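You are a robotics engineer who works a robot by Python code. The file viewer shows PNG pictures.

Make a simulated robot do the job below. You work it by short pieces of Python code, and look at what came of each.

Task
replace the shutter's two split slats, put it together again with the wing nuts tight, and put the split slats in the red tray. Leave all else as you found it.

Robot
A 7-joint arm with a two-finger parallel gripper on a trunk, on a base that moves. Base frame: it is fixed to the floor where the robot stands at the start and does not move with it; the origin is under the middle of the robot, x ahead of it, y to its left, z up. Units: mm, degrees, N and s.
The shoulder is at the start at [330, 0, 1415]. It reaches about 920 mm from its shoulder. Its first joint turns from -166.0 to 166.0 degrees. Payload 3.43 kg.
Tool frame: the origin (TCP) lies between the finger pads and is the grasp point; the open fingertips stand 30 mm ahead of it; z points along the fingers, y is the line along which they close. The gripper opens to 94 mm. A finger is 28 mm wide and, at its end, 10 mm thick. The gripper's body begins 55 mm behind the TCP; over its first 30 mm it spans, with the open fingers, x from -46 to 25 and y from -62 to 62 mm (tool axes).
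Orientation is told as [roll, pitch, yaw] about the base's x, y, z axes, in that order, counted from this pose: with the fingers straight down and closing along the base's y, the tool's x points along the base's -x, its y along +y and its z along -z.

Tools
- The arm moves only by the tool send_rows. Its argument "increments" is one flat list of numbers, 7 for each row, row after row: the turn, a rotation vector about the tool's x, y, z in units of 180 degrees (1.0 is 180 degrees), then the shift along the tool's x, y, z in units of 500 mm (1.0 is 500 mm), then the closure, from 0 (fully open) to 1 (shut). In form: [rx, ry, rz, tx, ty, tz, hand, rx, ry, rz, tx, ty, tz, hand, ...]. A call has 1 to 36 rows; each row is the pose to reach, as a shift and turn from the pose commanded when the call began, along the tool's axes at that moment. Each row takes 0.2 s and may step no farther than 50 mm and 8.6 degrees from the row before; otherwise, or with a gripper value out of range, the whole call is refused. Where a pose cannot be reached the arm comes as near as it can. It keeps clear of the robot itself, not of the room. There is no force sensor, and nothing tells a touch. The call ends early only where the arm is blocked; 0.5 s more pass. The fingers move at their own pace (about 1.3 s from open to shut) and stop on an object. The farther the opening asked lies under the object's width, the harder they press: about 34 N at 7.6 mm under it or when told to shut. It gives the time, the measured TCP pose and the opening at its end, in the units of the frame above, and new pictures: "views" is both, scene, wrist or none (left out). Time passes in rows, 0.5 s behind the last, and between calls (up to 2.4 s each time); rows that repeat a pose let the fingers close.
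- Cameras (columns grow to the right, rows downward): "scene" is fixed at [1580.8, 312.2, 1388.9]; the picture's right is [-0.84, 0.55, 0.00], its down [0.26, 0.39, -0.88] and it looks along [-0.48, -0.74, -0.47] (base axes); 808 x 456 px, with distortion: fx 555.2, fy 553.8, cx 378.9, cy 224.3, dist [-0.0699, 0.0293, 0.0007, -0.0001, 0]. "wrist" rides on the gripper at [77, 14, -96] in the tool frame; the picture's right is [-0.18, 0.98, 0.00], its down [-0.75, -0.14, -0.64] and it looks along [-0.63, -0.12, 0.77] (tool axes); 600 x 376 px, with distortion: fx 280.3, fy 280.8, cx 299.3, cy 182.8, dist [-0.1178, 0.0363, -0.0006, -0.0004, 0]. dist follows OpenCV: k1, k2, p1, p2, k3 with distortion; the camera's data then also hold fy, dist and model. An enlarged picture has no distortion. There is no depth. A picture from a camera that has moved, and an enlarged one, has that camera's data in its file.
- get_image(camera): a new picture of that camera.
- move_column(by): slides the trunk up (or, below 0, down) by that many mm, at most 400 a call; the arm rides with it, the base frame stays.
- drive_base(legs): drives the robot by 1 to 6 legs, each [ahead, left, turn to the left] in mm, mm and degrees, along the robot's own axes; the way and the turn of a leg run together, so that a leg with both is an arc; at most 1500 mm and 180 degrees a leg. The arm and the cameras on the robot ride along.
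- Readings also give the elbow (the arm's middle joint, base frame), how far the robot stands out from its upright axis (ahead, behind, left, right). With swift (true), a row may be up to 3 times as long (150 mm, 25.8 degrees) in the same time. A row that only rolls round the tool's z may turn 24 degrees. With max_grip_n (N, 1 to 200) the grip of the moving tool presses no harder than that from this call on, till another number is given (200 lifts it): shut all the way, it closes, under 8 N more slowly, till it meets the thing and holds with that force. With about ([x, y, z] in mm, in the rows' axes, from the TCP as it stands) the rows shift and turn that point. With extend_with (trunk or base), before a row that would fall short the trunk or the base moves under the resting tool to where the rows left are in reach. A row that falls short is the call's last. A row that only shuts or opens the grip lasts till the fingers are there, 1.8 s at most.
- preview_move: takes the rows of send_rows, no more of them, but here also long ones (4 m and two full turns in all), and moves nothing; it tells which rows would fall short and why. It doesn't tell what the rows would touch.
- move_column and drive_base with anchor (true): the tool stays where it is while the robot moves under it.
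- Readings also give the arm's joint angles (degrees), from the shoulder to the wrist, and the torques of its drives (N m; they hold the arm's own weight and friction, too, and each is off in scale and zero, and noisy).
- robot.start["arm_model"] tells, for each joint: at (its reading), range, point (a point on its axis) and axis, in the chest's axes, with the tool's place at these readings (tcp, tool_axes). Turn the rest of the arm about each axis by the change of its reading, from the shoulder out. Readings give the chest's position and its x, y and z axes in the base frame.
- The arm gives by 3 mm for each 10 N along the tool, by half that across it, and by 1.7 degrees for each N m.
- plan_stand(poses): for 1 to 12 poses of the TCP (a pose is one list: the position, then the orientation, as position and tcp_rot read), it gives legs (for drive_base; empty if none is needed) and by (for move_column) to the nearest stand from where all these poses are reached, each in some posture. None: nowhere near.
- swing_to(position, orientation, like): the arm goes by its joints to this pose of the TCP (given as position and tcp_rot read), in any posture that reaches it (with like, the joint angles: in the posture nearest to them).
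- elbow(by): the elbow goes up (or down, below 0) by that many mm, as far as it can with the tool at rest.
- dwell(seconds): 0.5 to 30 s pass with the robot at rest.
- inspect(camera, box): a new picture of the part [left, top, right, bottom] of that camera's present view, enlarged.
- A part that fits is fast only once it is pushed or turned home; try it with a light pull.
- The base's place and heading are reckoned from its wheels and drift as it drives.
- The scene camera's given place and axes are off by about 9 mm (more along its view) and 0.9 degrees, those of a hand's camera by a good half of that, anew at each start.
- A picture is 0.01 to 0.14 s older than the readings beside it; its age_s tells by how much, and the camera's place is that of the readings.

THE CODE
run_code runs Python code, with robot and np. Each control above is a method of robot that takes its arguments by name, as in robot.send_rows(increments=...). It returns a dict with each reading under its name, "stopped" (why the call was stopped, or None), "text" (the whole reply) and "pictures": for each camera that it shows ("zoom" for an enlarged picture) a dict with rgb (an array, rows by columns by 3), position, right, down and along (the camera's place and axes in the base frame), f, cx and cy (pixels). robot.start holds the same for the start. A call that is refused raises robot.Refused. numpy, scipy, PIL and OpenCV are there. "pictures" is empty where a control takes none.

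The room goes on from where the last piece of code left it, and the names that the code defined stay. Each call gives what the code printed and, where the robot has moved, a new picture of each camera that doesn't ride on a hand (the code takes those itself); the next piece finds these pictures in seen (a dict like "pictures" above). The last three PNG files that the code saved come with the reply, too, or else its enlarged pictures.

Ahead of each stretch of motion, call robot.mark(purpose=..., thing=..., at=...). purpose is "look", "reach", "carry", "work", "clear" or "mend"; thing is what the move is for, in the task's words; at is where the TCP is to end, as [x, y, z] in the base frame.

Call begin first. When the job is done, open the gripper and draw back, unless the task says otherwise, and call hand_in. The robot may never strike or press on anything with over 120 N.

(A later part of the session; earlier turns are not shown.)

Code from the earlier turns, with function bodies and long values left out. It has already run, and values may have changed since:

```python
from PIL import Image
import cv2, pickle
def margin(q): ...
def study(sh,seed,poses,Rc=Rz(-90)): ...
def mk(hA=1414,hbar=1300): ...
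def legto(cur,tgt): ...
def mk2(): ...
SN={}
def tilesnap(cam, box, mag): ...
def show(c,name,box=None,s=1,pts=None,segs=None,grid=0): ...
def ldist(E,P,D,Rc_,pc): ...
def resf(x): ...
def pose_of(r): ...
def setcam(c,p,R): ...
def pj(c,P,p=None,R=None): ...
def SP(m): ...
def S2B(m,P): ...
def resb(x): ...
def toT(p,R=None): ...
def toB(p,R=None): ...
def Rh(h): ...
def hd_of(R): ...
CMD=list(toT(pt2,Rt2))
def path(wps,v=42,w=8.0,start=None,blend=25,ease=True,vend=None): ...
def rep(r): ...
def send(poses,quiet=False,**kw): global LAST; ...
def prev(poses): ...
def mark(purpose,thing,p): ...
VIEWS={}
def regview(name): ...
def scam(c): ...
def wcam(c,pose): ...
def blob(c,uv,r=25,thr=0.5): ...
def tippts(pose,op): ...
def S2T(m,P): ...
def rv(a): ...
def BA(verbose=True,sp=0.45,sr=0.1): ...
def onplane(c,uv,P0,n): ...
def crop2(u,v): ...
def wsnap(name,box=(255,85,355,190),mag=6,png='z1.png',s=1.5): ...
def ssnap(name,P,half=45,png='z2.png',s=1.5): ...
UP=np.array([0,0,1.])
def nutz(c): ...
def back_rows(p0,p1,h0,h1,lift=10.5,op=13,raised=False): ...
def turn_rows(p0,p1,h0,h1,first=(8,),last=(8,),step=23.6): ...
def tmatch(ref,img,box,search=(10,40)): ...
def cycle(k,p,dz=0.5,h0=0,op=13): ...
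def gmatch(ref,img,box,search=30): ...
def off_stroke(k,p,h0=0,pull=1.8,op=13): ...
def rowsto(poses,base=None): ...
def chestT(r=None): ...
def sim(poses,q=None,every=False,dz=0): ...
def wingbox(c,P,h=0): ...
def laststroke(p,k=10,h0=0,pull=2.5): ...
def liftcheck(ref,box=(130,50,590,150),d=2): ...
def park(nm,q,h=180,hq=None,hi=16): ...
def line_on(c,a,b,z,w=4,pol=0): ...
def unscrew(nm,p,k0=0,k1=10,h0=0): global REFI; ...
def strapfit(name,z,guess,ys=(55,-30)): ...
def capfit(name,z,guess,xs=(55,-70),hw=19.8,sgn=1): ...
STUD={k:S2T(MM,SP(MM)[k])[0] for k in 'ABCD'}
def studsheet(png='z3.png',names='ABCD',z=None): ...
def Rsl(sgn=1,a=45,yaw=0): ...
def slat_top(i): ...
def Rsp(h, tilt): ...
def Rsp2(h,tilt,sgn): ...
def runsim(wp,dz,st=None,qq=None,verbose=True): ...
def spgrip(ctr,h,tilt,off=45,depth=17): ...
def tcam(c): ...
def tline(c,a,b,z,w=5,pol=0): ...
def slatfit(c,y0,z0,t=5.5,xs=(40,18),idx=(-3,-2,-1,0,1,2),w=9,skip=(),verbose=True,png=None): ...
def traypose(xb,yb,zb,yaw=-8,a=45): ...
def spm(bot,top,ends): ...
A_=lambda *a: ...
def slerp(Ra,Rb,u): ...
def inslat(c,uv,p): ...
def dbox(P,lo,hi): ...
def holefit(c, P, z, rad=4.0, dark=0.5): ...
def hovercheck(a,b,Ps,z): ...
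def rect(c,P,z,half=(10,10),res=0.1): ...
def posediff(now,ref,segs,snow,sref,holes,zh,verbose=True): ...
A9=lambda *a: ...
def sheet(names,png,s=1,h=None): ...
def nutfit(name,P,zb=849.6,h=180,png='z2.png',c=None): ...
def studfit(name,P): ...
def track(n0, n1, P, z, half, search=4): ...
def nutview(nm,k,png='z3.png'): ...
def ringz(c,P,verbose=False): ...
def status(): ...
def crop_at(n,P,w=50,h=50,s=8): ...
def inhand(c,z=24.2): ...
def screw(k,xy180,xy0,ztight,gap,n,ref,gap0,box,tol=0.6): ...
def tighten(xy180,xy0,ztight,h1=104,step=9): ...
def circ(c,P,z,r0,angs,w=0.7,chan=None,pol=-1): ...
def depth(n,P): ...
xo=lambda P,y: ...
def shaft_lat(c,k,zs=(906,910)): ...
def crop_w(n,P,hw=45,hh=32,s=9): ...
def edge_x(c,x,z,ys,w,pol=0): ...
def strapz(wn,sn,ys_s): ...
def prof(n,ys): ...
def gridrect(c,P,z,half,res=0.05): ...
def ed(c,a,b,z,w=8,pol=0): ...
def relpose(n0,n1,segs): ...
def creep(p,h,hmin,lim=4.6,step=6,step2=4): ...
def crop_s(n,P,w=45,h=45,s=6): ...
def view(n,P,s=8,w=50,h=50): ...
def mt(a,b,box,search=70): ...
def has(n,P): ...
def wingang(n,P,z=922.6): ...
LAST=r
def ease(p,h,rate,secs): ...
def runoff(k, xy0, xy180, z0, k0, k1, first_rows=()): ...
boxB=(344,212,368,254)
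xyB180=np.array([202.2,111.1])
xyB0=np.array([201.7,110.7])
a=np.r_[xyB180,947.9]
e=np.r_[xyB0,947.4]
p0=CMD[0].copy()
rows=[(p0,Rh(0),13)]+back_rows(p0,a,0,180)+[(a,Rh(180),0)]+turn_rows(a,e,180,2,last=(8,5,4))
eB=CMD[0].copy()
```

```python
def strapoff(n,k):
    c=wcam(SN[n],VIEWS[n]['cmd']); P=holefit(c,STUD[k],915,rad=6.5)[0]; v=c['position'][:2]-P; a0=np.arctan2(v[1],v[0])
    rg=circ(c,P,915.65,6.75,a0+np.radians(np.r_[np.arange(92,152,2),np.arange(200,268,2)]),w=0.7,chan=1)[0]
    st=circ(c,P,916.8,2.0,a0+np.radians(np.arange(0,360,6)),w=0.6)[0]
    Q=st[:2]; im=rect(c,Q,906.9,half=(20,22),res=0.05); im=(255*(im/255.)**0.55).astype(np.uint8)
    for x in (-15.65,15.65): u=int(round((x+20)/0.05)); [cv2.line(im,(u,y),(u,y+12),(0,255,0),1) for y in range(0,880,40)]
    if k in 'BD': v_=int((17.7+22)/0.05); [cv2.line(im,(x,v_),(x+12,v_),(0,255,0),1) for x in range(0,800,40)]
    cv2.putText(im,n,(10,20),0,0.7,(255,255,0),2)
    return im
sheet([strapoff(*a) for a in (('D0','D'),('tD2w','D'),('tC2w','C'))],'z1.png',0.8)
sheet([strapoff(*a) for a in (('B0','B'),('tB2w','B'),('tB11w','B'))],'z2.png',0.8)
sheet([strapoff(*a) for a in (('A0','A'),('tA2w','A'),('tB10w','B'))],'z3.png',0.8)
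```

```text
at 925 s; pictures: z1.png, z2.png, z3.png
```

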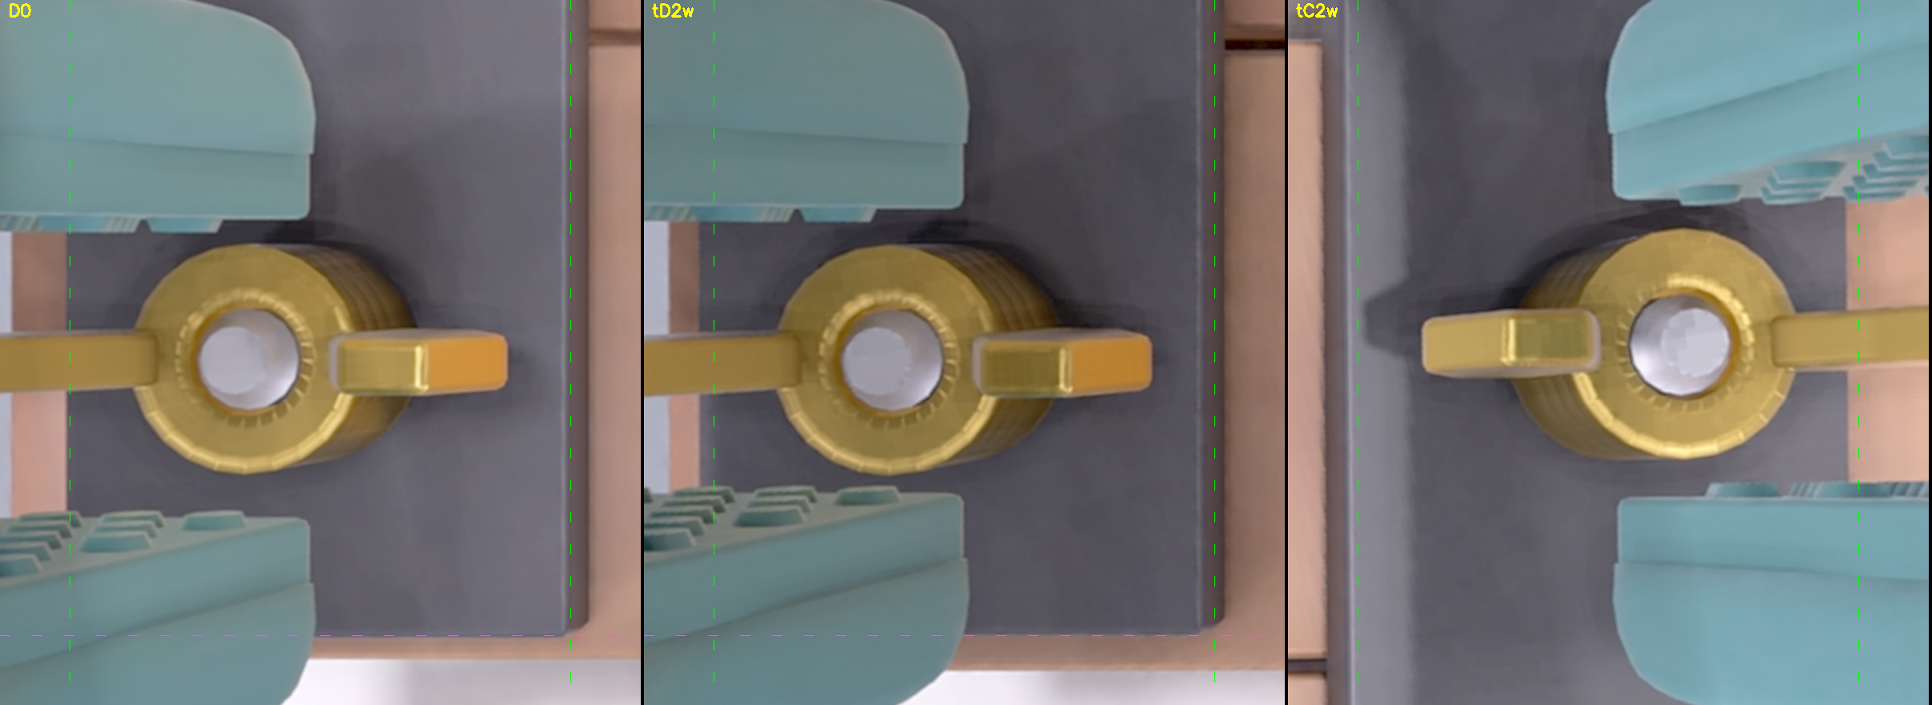

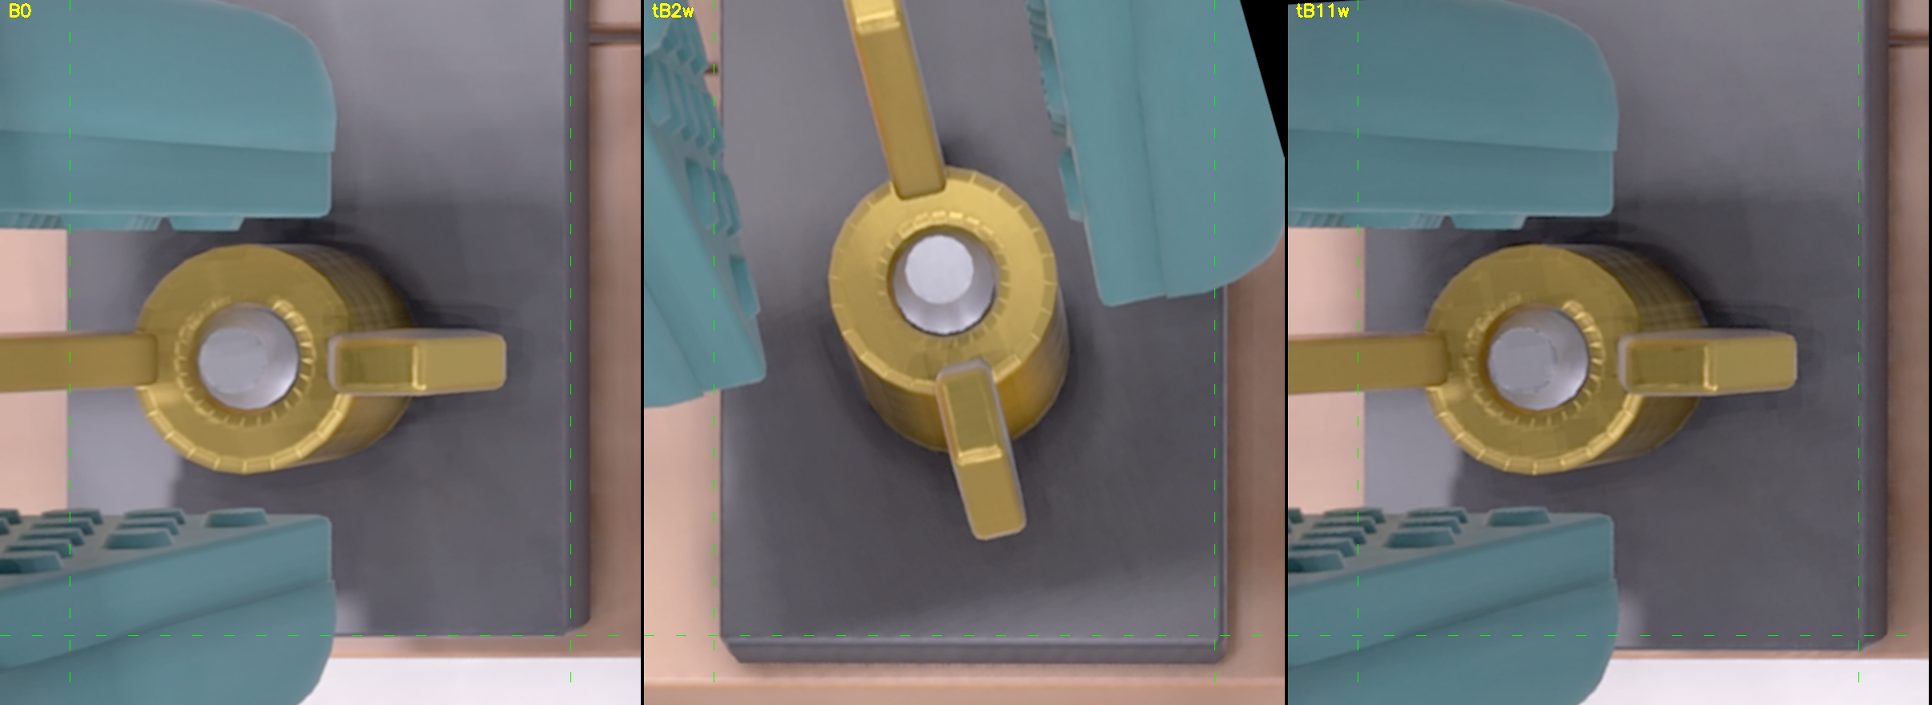

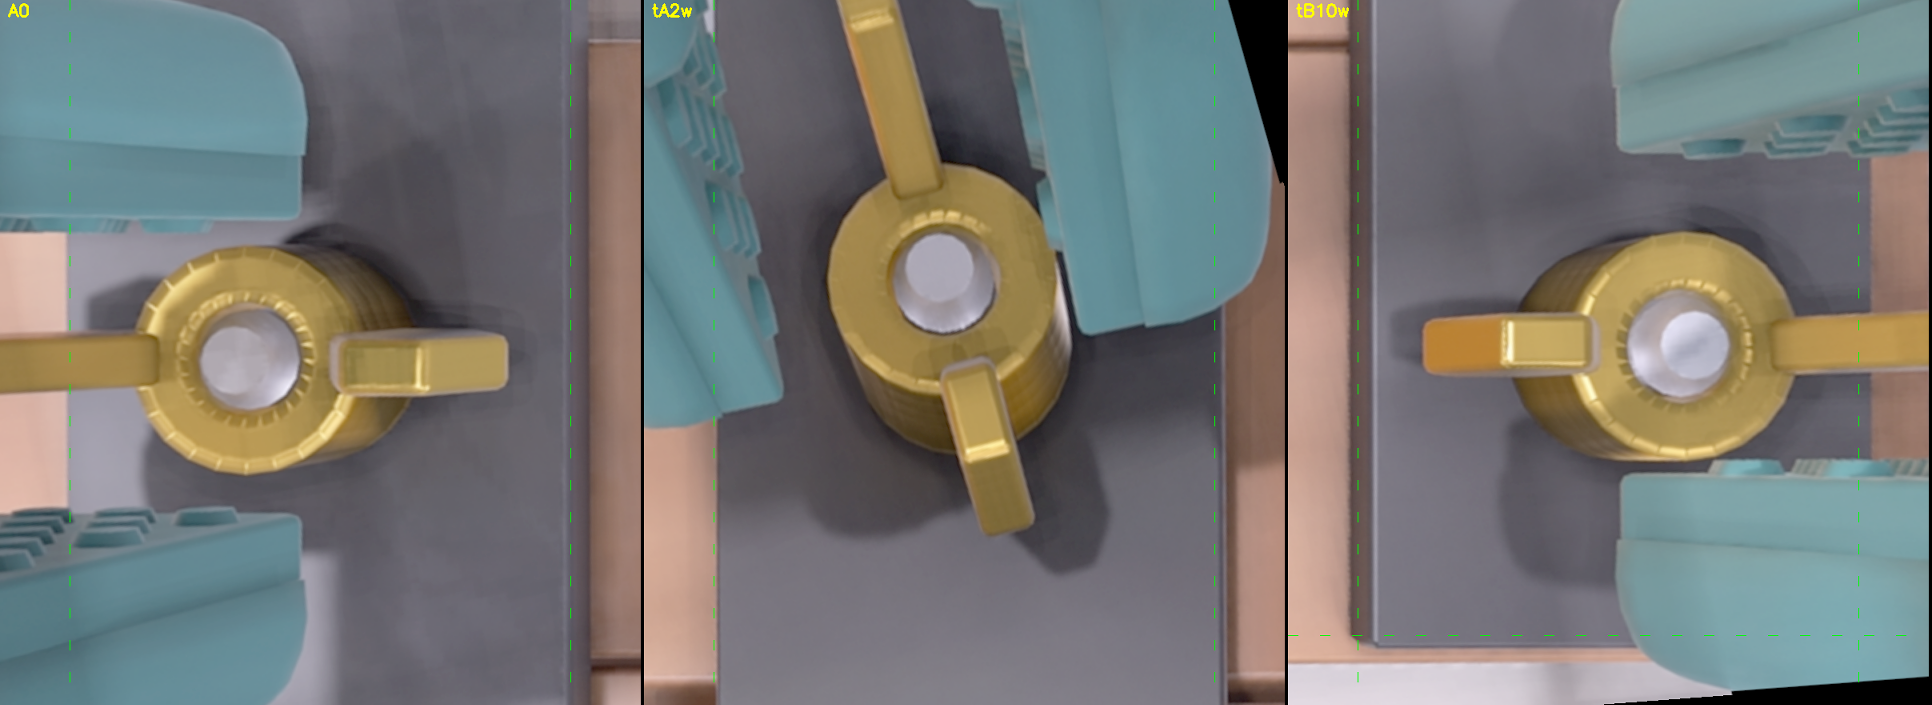

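```python
mark('work','wing nut',eB)
send([(eB,Rh(0),0),(eB,Rh(12),0),(eB,Rh(20),0)],quiet=True); status()
st=(eB+13*UP,Rh(20),14)
hvD=np.array([-194.2,111.2,962.0])
wps=[(np.array([180,110.8,975.]),Rh(19),14),(np.array([-170,111,975.]),Rh(1),14),(hvD,Rh(-1),14)]
rows=[(eB,Rh(20),14),(eB+6*UP,Rh(20),14),st]+path(wps,start=st); prev(rows)
mark('reach','wing nut',np.r_[hvD[:2],947.6])
send(rows)
wsnap('tD3w',box=(250,60,350,170)); Image.fromarray(depth('tD3w',STUD['D'])).save('z2.png'); print(LAST['text'])
```

```text
h cmd 20.0 lag -0.2 open 2.4 j7 0.02 err [0.6 0.7 2.3] q7 74.7
14 rows: every row is in reach
t 929.6 cmd [-194.2  111.2  962. ] h -1.0 err [-1.2 -1.6 -0.5] [-0.1 -0.2 -0.1] open 14.5 q [-39.8, 46.1, 137.1, 140.0, -29.7, -101.2, 19.3] tq [0.08, 6.04, -1.96, 5.62, -1.04, -0.04, 0.07] el [ 132.  170. 1141.] chest z 1412.6 
tD3w stud [-193.99  112.41    2.  ] 0.021 56 ring [-194.69  112.48    6.84] 0.019 64 along -0.697 across -0.011 dz 1.26
clock: 929.6
position: [945.3, -258.2, 961.5]
tcp_rot: [0.1, 0.2, -165.4]
opening: 14.5
joint angles: [-39.8, 46.1, 137.1, 140.0, -29.7, -101.2, 19.3]
joint torques: [0.08, 6.04, -1.96, 5.62, -1.04, -0.04, 0.07]
elbow: [1244.5, -111.4, 1140.6]
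joints allow a turn about the tool's z of: [230.0, -210.0]
trunk travel left (down, up): [-608.0, 2.0]
robot x, y, heading: [715.9, 58.7, -32.3]
stands out: [616.0, 450.0, 319.0, 331.0]
chest position: [994.0, -119.5, 1412.6]
chest axes: [[0.8443, -0.5359, -0.0001], [0.5359, 0.8443, 0.0], [0.0001, 0.0, 1.0]]
at 930 s; pictures: scene, z1.png, z2.png
```

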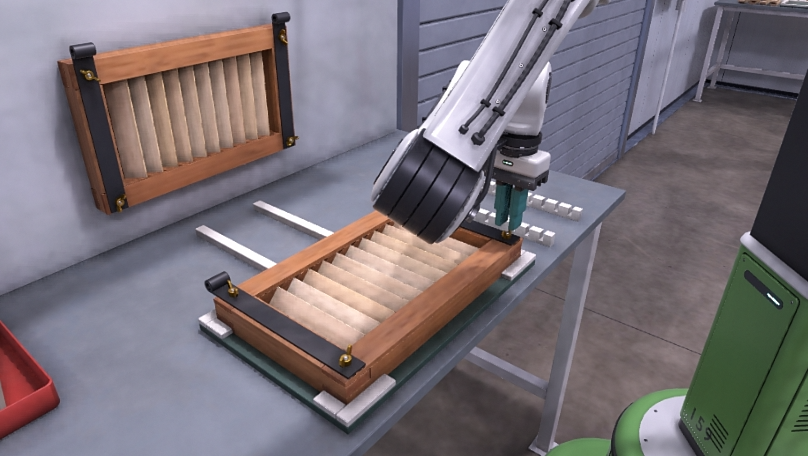

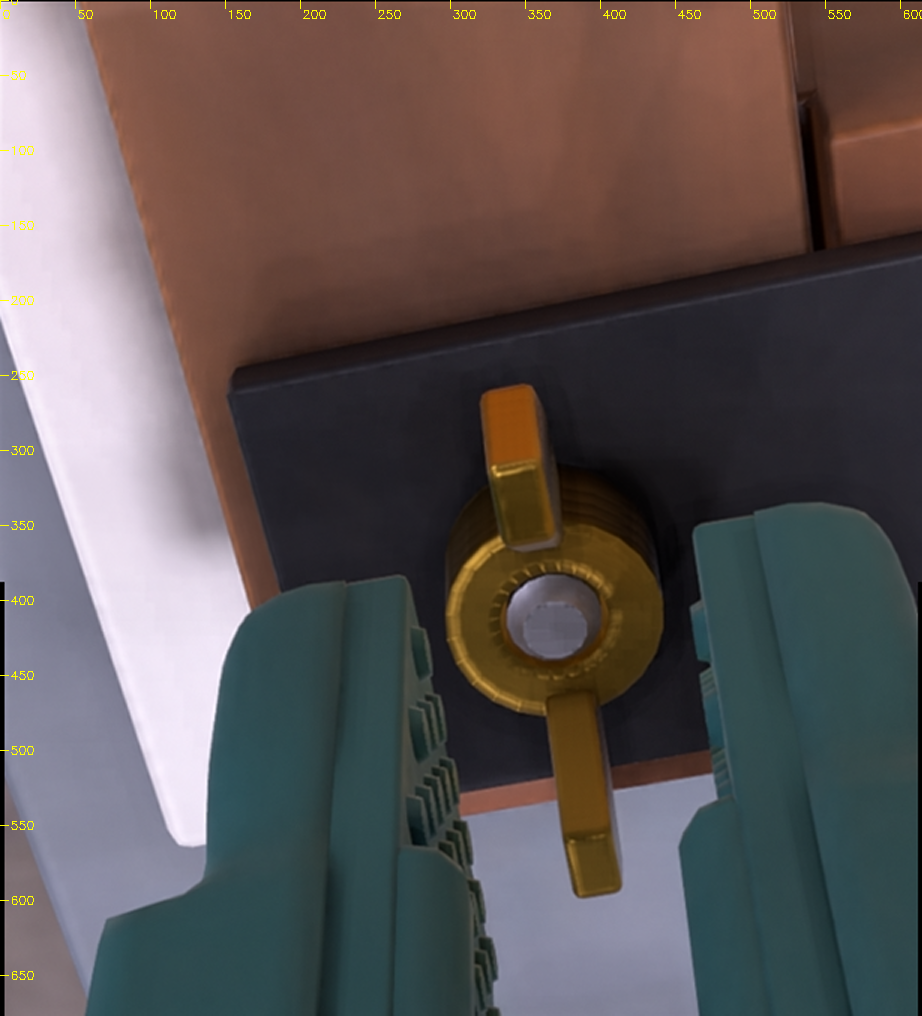

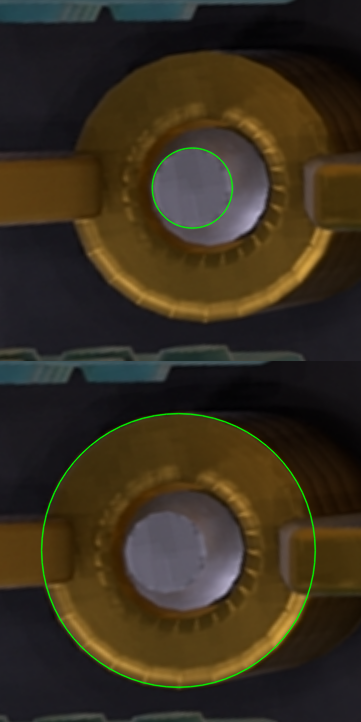

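```python
gD=np.array([-193.9,112.0,948.0])
mark('work','wing nut',gD)
send([(gD+7*UP,Rh(-1),13),(gD+2*UP,Rh(-1),13),(gD,Rh(-1),13),(gD,Rh(-1),0)],quiet=True); status()
send([(gD,Rh(2),0),(gD,Rh(5),0)],quiet=True); status()
send([(gD,Rh(13),0),(gD,Rh(24),0),(gD,Rh(30),0),(gD,Rh(24),0),(gD,Rh(12),0),(gD,Rh(4),0),(gD,Rh(-2),0),(gD,Rh(-7),0)],quiet=True); status()
wsnap('tD4w',png='z1.png');
```

```text
h cmd -1.0 lag 0.0 open 2.3 j7 0.20 err [-1.2 -1.2  1.6] q7 15.8
h cmd 5.0 lag 0.1 open 2.6 j7 -0.05 err [-1.1 -1.   1.7] q7 10.3
h cmd -7.0 lag 1.7 open 4.2 j7 1.00 err [-1.2 -1.   1.6] q7 6.3
at 934 s; pictures: scene, z1.png
```

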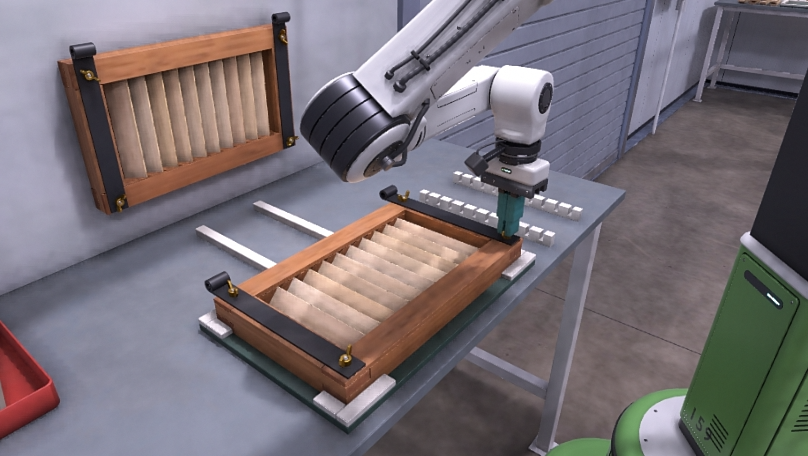

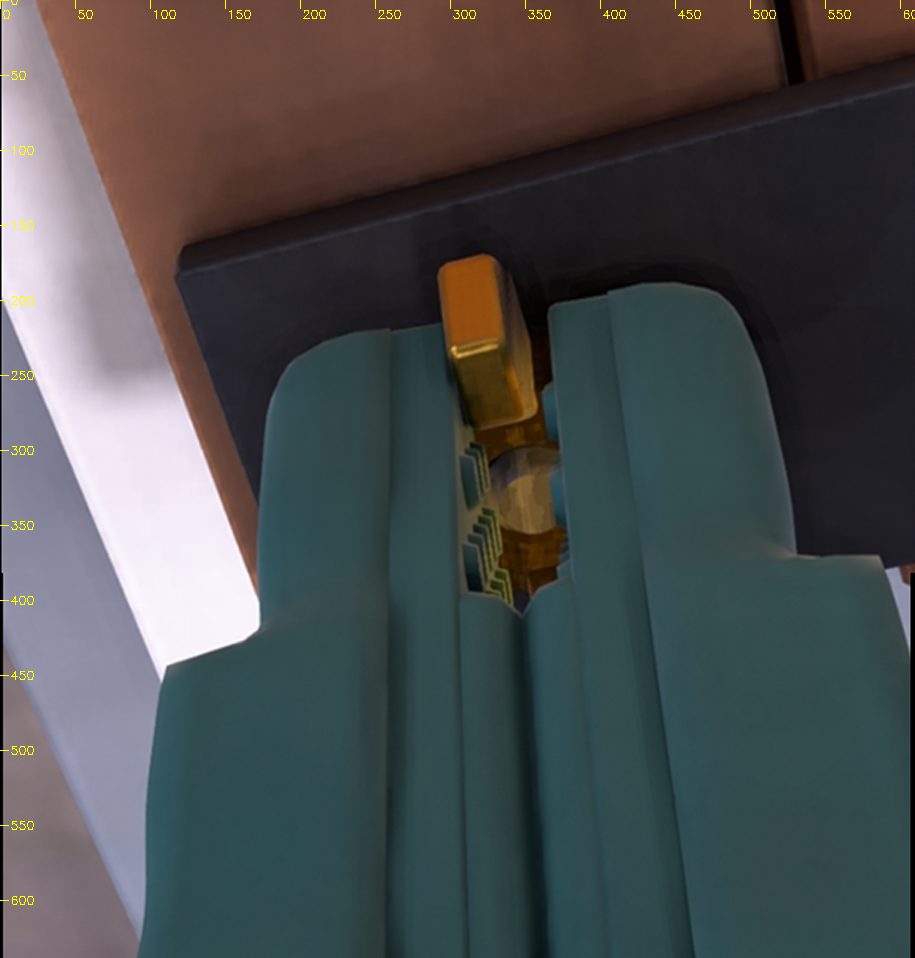

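```python
st=(gD+13*UP,Rh(-1.5),14)
hvB=np.array([202.0,111.0,962.5])
def sweep(p0,p1,h0,h1,zc,n):
    u=np.arange(1,n+1)/n; s=u-np.sin(2*np.pi*u)/(2*np.pi)*0.45
    return [(p0+(p1-p0)*si+UP*(zc-max(p0[2],p1[2]))*min(1,np.sin(np.pi*ui)*2.5),Rh(h0+(h1-h0)*si),14) for ui,si in zip(u,s)]
rows=[(gD,Rh(-3),14),(gD+6*UP,Rh(-1.5),14),st]+sweep(st[0],hvB,-1.5,200,975,14)
for r in rows: print(r[0].round(1),round(hd_of(r[1]),1))
prev(rows); 
try: print(sim(rows))
except Exception as ex: print(repr(ex))
```

```text
[-193.9  112.   948. ] -3.0
[-193.9  112.   954. ] -1.5
[-193.9  112.   961. ] -1.5
[-177.9  112.   968. ] 6.6
[-159.5  111.9  973.6] 16.0
[-136.7  111.9  973.7] 27.6
[-108.4  111.8  973.8] 42.0
[-74.7 111.7 974. ] 59.2
[-36.5 111.6 974.1] 78.6
[  4.  111.5 974.2] 99.2
[ 44.6 111.4 974.4] 119.9
[ 82.8 111.3 974.5] 139.3
[116.5 111.2 974.7] 156.5
[144.8 111.1 974.8] 170.9
[167.6 111.1 974.9] -177.5
[186.  111.  969.4] -168.1
[202.  111.  962.5] -160.0
17 rows: every row is in reach
[(array([-21.964,  55.163, 136.3  , 137.019, -34.566, -90.764,   5.007]), True, array([ 136.782,   80.269, 1180.71 ])), (array([-22.493,  54.969, 135.686, 137.919, -34.928, -91.911,   3.863]), True, array([ 137.465,   82.58 , 1179.962])), (array([-22.425,  55.055, 134.886, 138.917, -35.573, -92.956,   3.65 ]), True, array([ 137.634,   81.704, 1180.697])), (array([-27.416,  56.442, 135.535, 140.763, -35.782, -92.978,  -0.942]), True, array([ 154.831,  102.306, 1187.509])), (array([-33.195,  58.165, 136.231, 142.314, -36.044, -92.429,  -5.832]), True, array([ 172.806,  128.401, 1196.188])), (array([-40.343,  60.339, 137.379, 142.894, -36.059, -90.511, -11.218]), True, array([ 191.155,  164.053, 1207.306])), (array([-48.936,  63.008, 137.897, 143.003, -36.725, -87.975, -17.321]), True, array([ 206.94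 ,  210.395, 1221.697])), (array([-58.609,  65.792, 137.241, 142.25 , -38.439, -85.081, -23.983]), True, array([ 214.859,  265.532, 1237.624])), (array([-68.501,  67.942, 135.071, 140.322, -41.321, -82.543, -31.109]), True, array([ 210.745,  322.478, 1250.921])), (array([-77.552,  68.712, 131.53 , 137.228, -44.907, -81.207, -38.803]), True, array([ 195.505,  372.004, 1256.987])), (array([-84.89 ,  67.886, 127.137, 133.294, -48.327, -81.445, -47.15 ]), True, array([ 174.856,  407.706, 1254.2  ])), (array([-90.134,  65.883, 122.482, 129.005, -50.891, -82.903, -55.904]), True, array([ 155.088,  428.622, 1244.864])), (array([-93.42 ,  63.4  , 118.029, 124.821, -52.419, -84.886, -64.461]), True, array([ 139.747,  437.886, 1232.957])), (array([-95.197,  61.001, 114.06 , 121.058, -53.119, -86.836, -72.184]), True, array([ 129.431,  439.839, 1221.596])), (array([-95.997,  58.958, 110.692, 117.866, -53.302, -88.484, -78.741]), True, array([ 123.06 ,  438.141, 1212.16 ])), (array([-96.336,  56.983, 108.387, 114.593, -52.727, -89.223, -83.948]), True, array([ 117.949,  434.418, 1202.755])), (array([-96.391,  55.148, 106.437, 111.453, -51.914, -89.602, -88.458]), True, array([ 113.884,  429.713, 1194.108]))]
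at 934 s; pictures: scene
```

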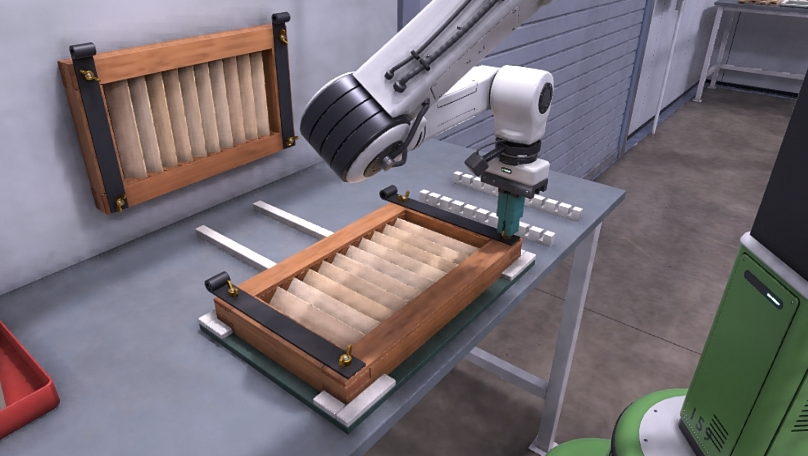

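```python
mark('reach','wing nut',np.r_[hvB[:2],947.6])
try:
    send(rows)
except robot.Refused as ex:
    print('refused',ex)
    wps=[(np.array([-170,112,975.]),Rh(12),14),(np.array([5,111.5,975.]),Rh(100),14),(np.array([180,111,975.]),Rh(188),14),(hvB,Rh(200),14)]
    rows=[(gD,Rh(-3),14),(gD+6*UP,Rh(-1.5),14),st]+path(wps,start=st,w=8.3); send(rows)
wsnap('tB20w',box=(250,60,350,170)); Image.fromarray(depth('tB20w',STUD['B'])).save('z2.png'); nutfit('tB20w',STUD['B'][:2],zb=907.4,h=200,png=None); print(LAST['text'])
```

```text
refused row 5 steps farther than a row can; nothing moved
t 940.1 cmd [202.  111.  962.5] h -160.0 err [-0.7 -0.1  1.6] [0.  0.5 0. ] open 13.8 q [-96.7, 54.5, 105.7, 111.7, -51.9, -90.8, -87.9] tq [-0.39, 11.18, -6.01, 2.98, -1.0, -0.01, 0.08] el [ 110.  428. 1191.] chest z 1412.7 
tB20w stud [202.56 110.95   1.96] 0.01 60 ring [203.29 111.12   6.73] 0.011 64 along -0.748 across 0.023 dz 1.35
tB20w ring [203.13 110.75] 6.4 hole [202.55 110.58] 3.14 wings [-0.9  -0.36] h 198.8
clock: 940.1
position: [1327.0, -149.9, 964.1]
tcp_rot: [0.2, 0.5, 35.7]
opening: 13.8
joint angles: [-96.7, 54.5, 105.7, 111.7, -51.9, -90.8, -87.9]
joint torques: [-0.39, 11.18, -6.01, 2.98, -1.0, -0.01, 0.08]
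elbow: [1153.3, 130.3, 1191.0]
joints allow a turn about the tool's z of: [170.0, -120.0]
trunk travel left (down, up): [-608.0, 2.0]
robot x, y, heading: [715.9, 58.7, -32.3]
stands out: [690.0, 450.0, 380.0, 331.0]
chest position: [994.1, -119.4, 1412.7]
chest axes: [[0.8443, -0.5359, -0.0001], [0.5359, 0.8443, -0.0001], [0.0002, 0.0, 1.0]]
at 940 s; pictures: scene, z1.png, z2.png
```

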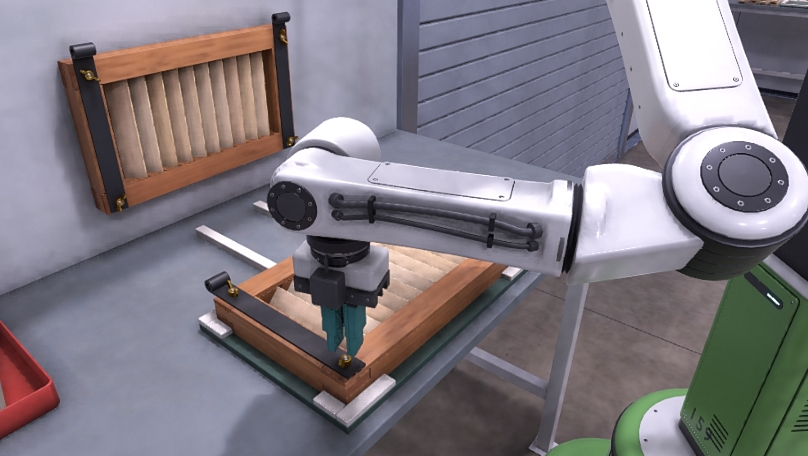

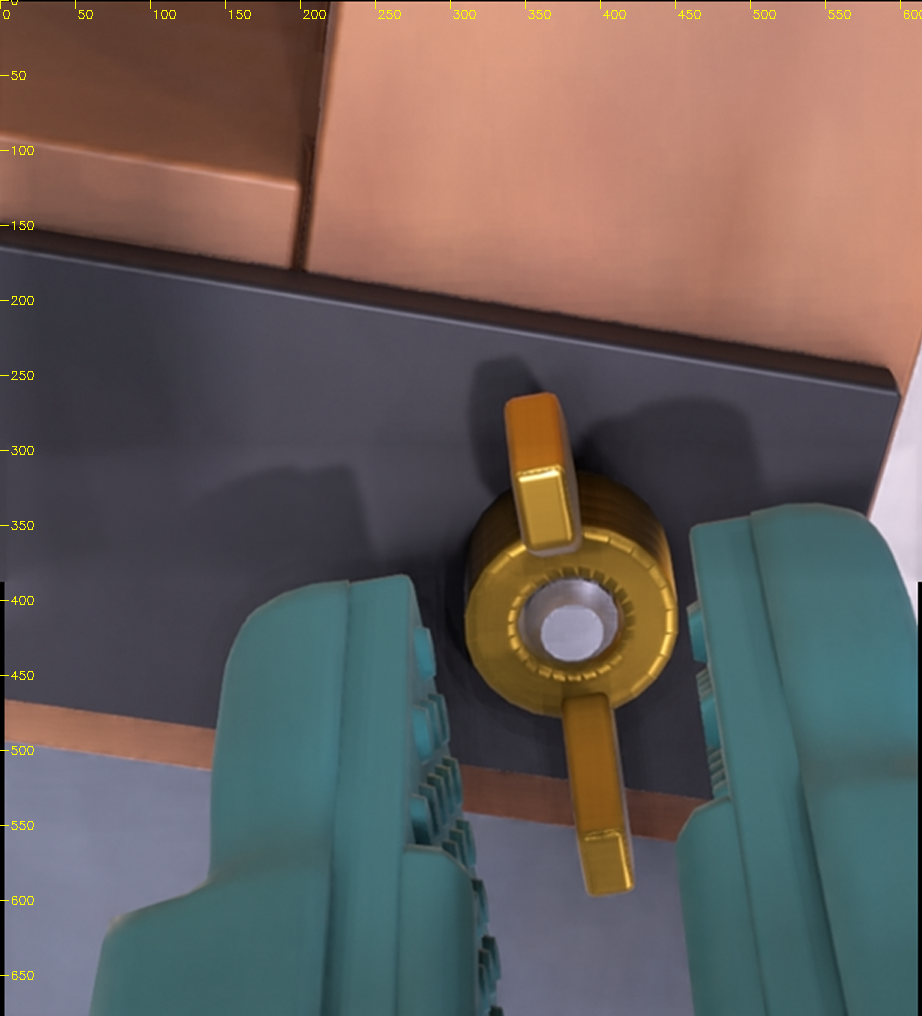

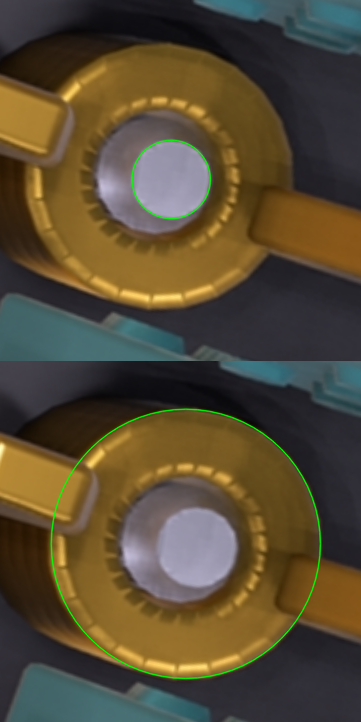

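```python
g0=np.array([202.4,110.9,947.5]); g1=np.array([202.5,110.1,947.3])
at=lambda h: g0+(g1-g0)*(199.5-h)/(199.5-77)
mark('work','wing nut',g1)
rows=[(g0+7*UP,Rh(199.5),13),(g0+2*UP,Rh(199.5),13),(g0,Rh(199.5),13),(g0,Rh(199.5),0)]+[(at(h),Rh(h),0) for h in (194,186,178,171)]
send(rows,quiet=True); status(); h=171
for seq in ((163,153,143,135),(128,122,117,113),(110,107,104,102,100)):
    if LAST['opening']>3.4: break
    send([(at(x),Rh(x),0) for x in seq],quiet=True); h=seq[-1]; status()
hB=h; wsnap('tB21w',png='z1.png'); print(inhand(SN['tB21w']))
```

```text
h cmd 171.0 lag 0.2 open 2.2 j7 0.22 err [-2.2  0.1  3.5] q7 -63.2
h cmd 135.0 lag 0.9 open 2.3 j7 0.56 err [-0.1  0.9  3.1] q7 -32.9
h cmd 113.0 lag 1.2 open 3.1 j7 0.84 err [0.4 1.  3.1] q7 -13.9
h cmd 100.0 lag 1.7 open 4.4 j7 1.00 err [-1.3  0.9  3.4] q7 -2.7
13.25
at 947 s; pictures: scene, z1.png
```

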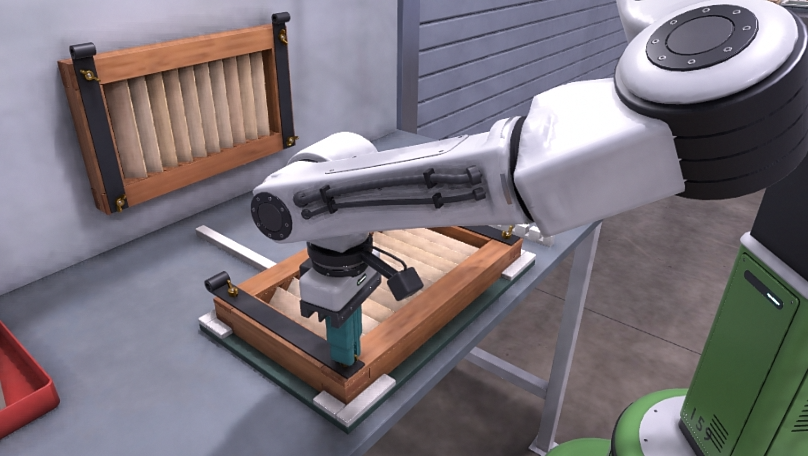

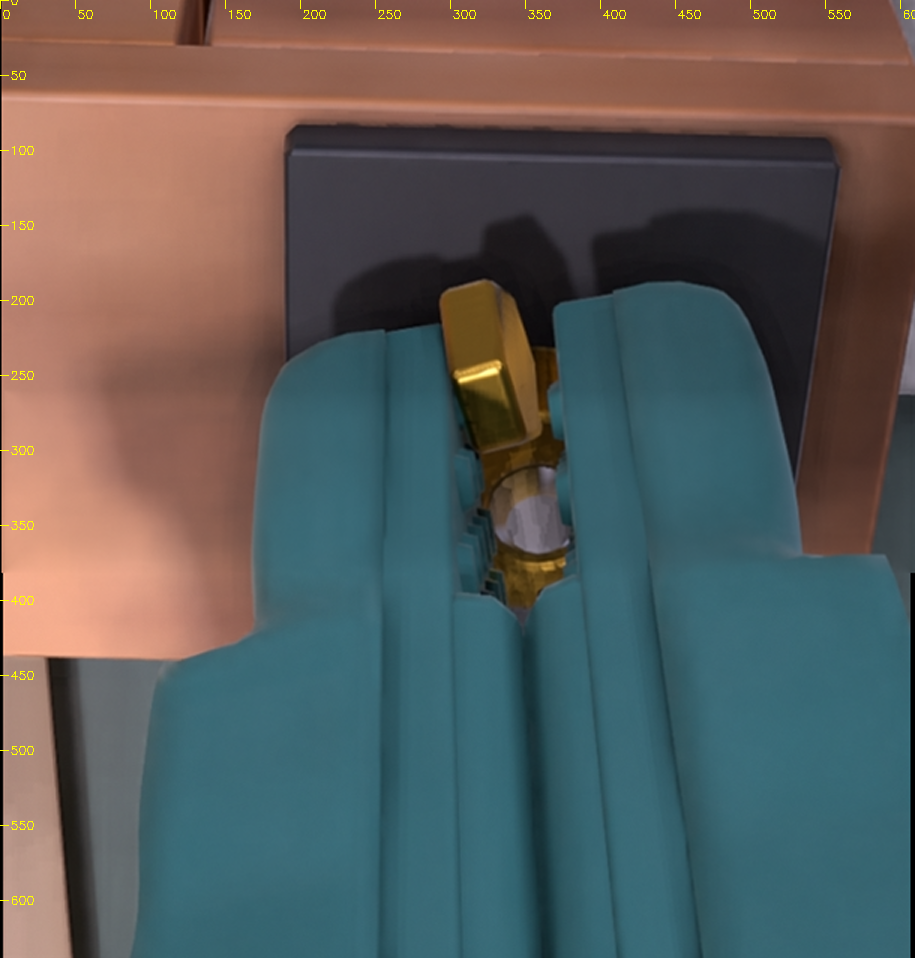

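```python
pB=at(90)
mark('work','wing nut',pB)
hB=ease(pB,hB,-2.5,3.0)
if LAST['opening']<7: hB=ease(pB,hB,-1.8,4.0)
if LAST['opening']<7.2: hB=ease(pB,hB,-1.3,4.0)
print(hB, 'nut about', hB+1.7+np.degrees((LAST['opening']-2.4)/28))
wsnap('tB22w',png='z1.png');
```

```text
h cmd 92.5 lag 2.0 open 6.4 j7 0.95 err [-1.3  0.8  3.2] q7 3.4
h cmd 85.3 lag 2.0 open 8.1 j7 1.06 err [-1.1  0.6  3. ] q7 10.2
85.3 nut about 98.66378368659176
at 954 s; pictures: scene, z1.png
```

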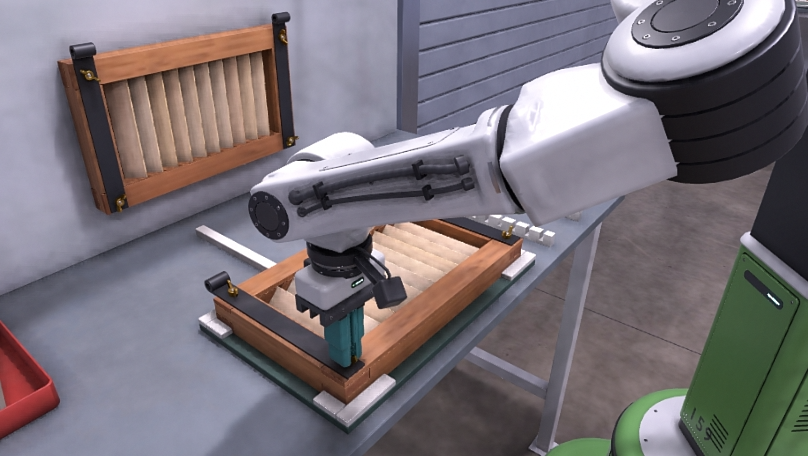

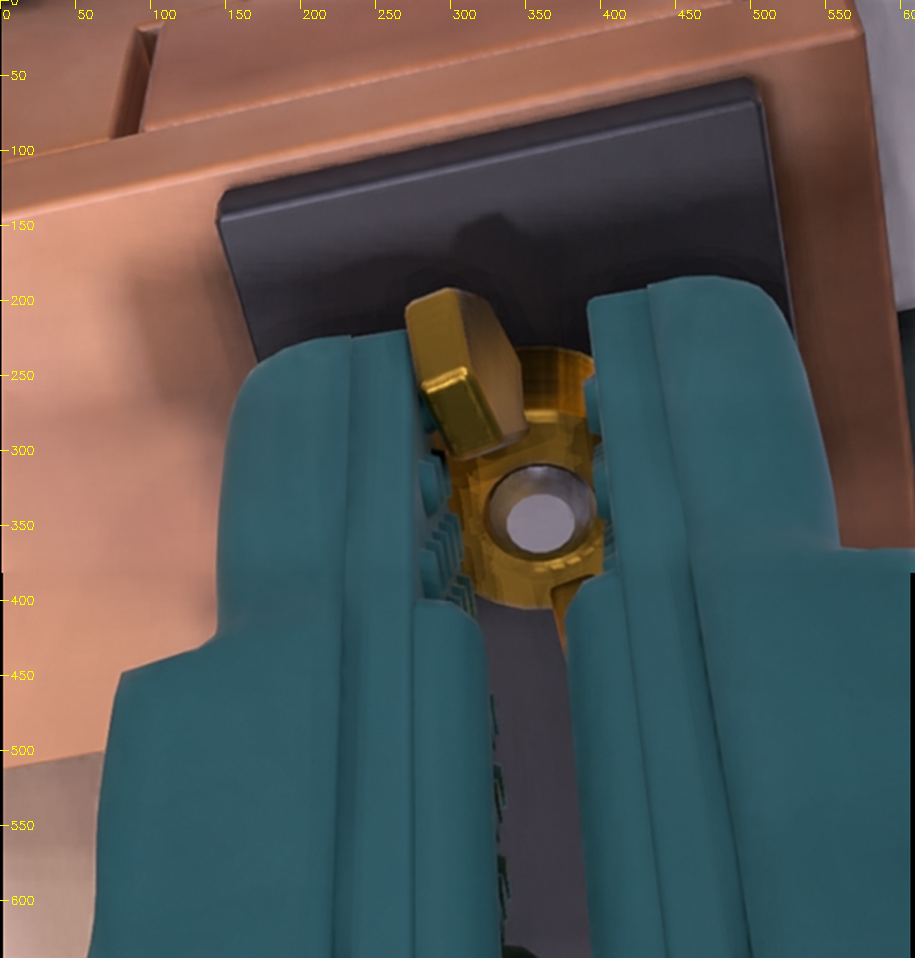

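```python
mark('work','wing nut',pB)
for i in range(2):
    hB=ease(pB,hB,-0.6,7.0); print('nut about', round(hB+1.9+np.degrees((LAST['opening']-2.4)/28),1))
    if LAST['opening']>8.8: break
wsnap('tB23w',png='z1.png');
```

```text
h cmd 81.1 lag 2.0 open 8.0 j7 1.01 err [-0.6 -0.4  3.2] q7 13.7
nut about 94.5
h cmd 76.9 lag 2.0 open 8.1 j7 1.07 err [-0.6 -0.6  3. ] q7 17.5
nut about 90.5
at 968 s; pictures: scene, z1.png
```

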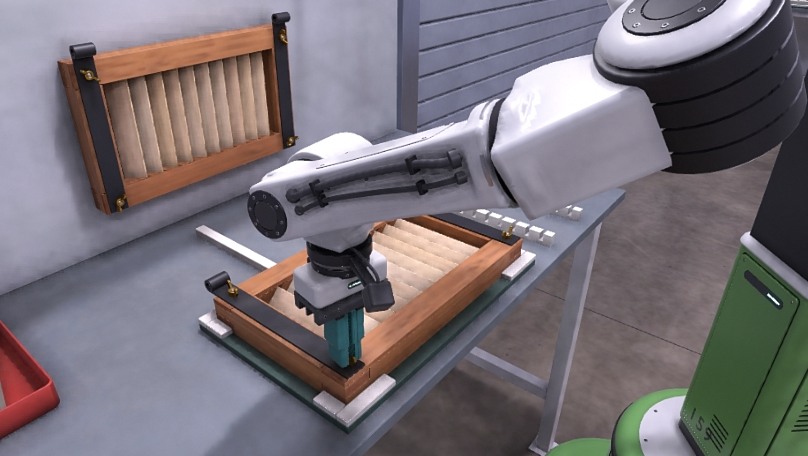

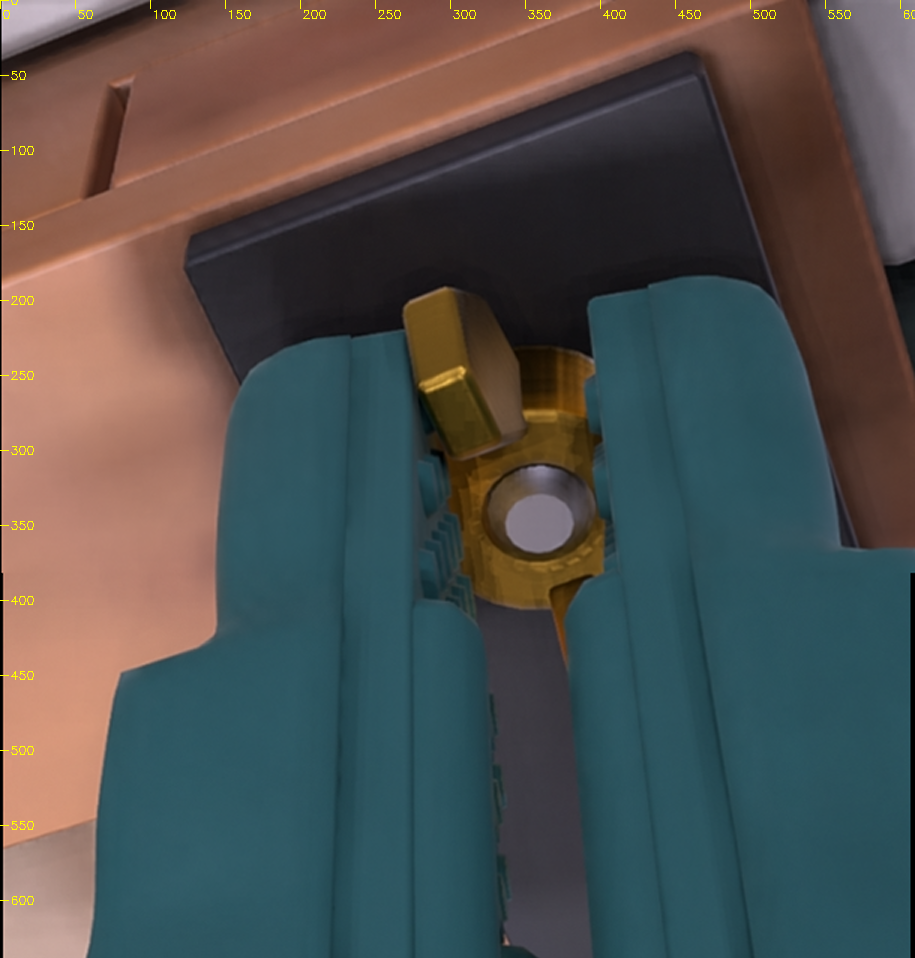

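```python
mark('work','wing nut',pB)
hB=ease(pB,hB,-0.6,6.0)
hv=pB+16*UP
mark('clear','wing nut',hv)
send([(pB,Rh(hB+7),15),(pB+6*UP,Rh(hB+12),16),(hv,Rh(hB+14),16)])
wsnap('tB24w',box=(250,60,350,170)); Image.fromarray(depth('tB24w',STUD['B'])).save('z2.png'); nutfit('tB24w',STUD['B'][:2],zb=907.3,h=87,png=None)
for k in 'ACD': nutview('f'+k,k,png=None)
sheet([crop_s('f'+k,STUD[k],w=60,h=60,s=4) for k in 'ACD'],'z3.png',1)
```

```text
h cmd 73.3 lag 2.0 open 8.3 j7 0.98 err [-0.4 -0.7  2.9] q7 20.7
t 975.6 cmd [202.5 110.2 963.3] h 87.3 err [-0.9 -0.5  1.9] [ 0.2 -0.   0.2] open 16.6 q [-83.5, 76.1, 119.7, 110.4, -64.8, -68.6, 9.0] tq [0.37, 14.47, -6.41, 0.69, -0.91, 0.09, 0.08] el [ 195.  410. 1305.] chest z 1413.0 
tB24w stud [203.13 110.79   1.97] 0.01 60 ring [203.04 110.13   6.78] 0.01 64 along -0.658 across 0.006 dz 1.21
tB24w ring [202.69 110.69] 6.4 hole [203.05 110.45] 3.23 wings [-0.64 -0.71] h 87.2
at 976 s; pictures: scene, z1.png, z2.png, z3.png
```

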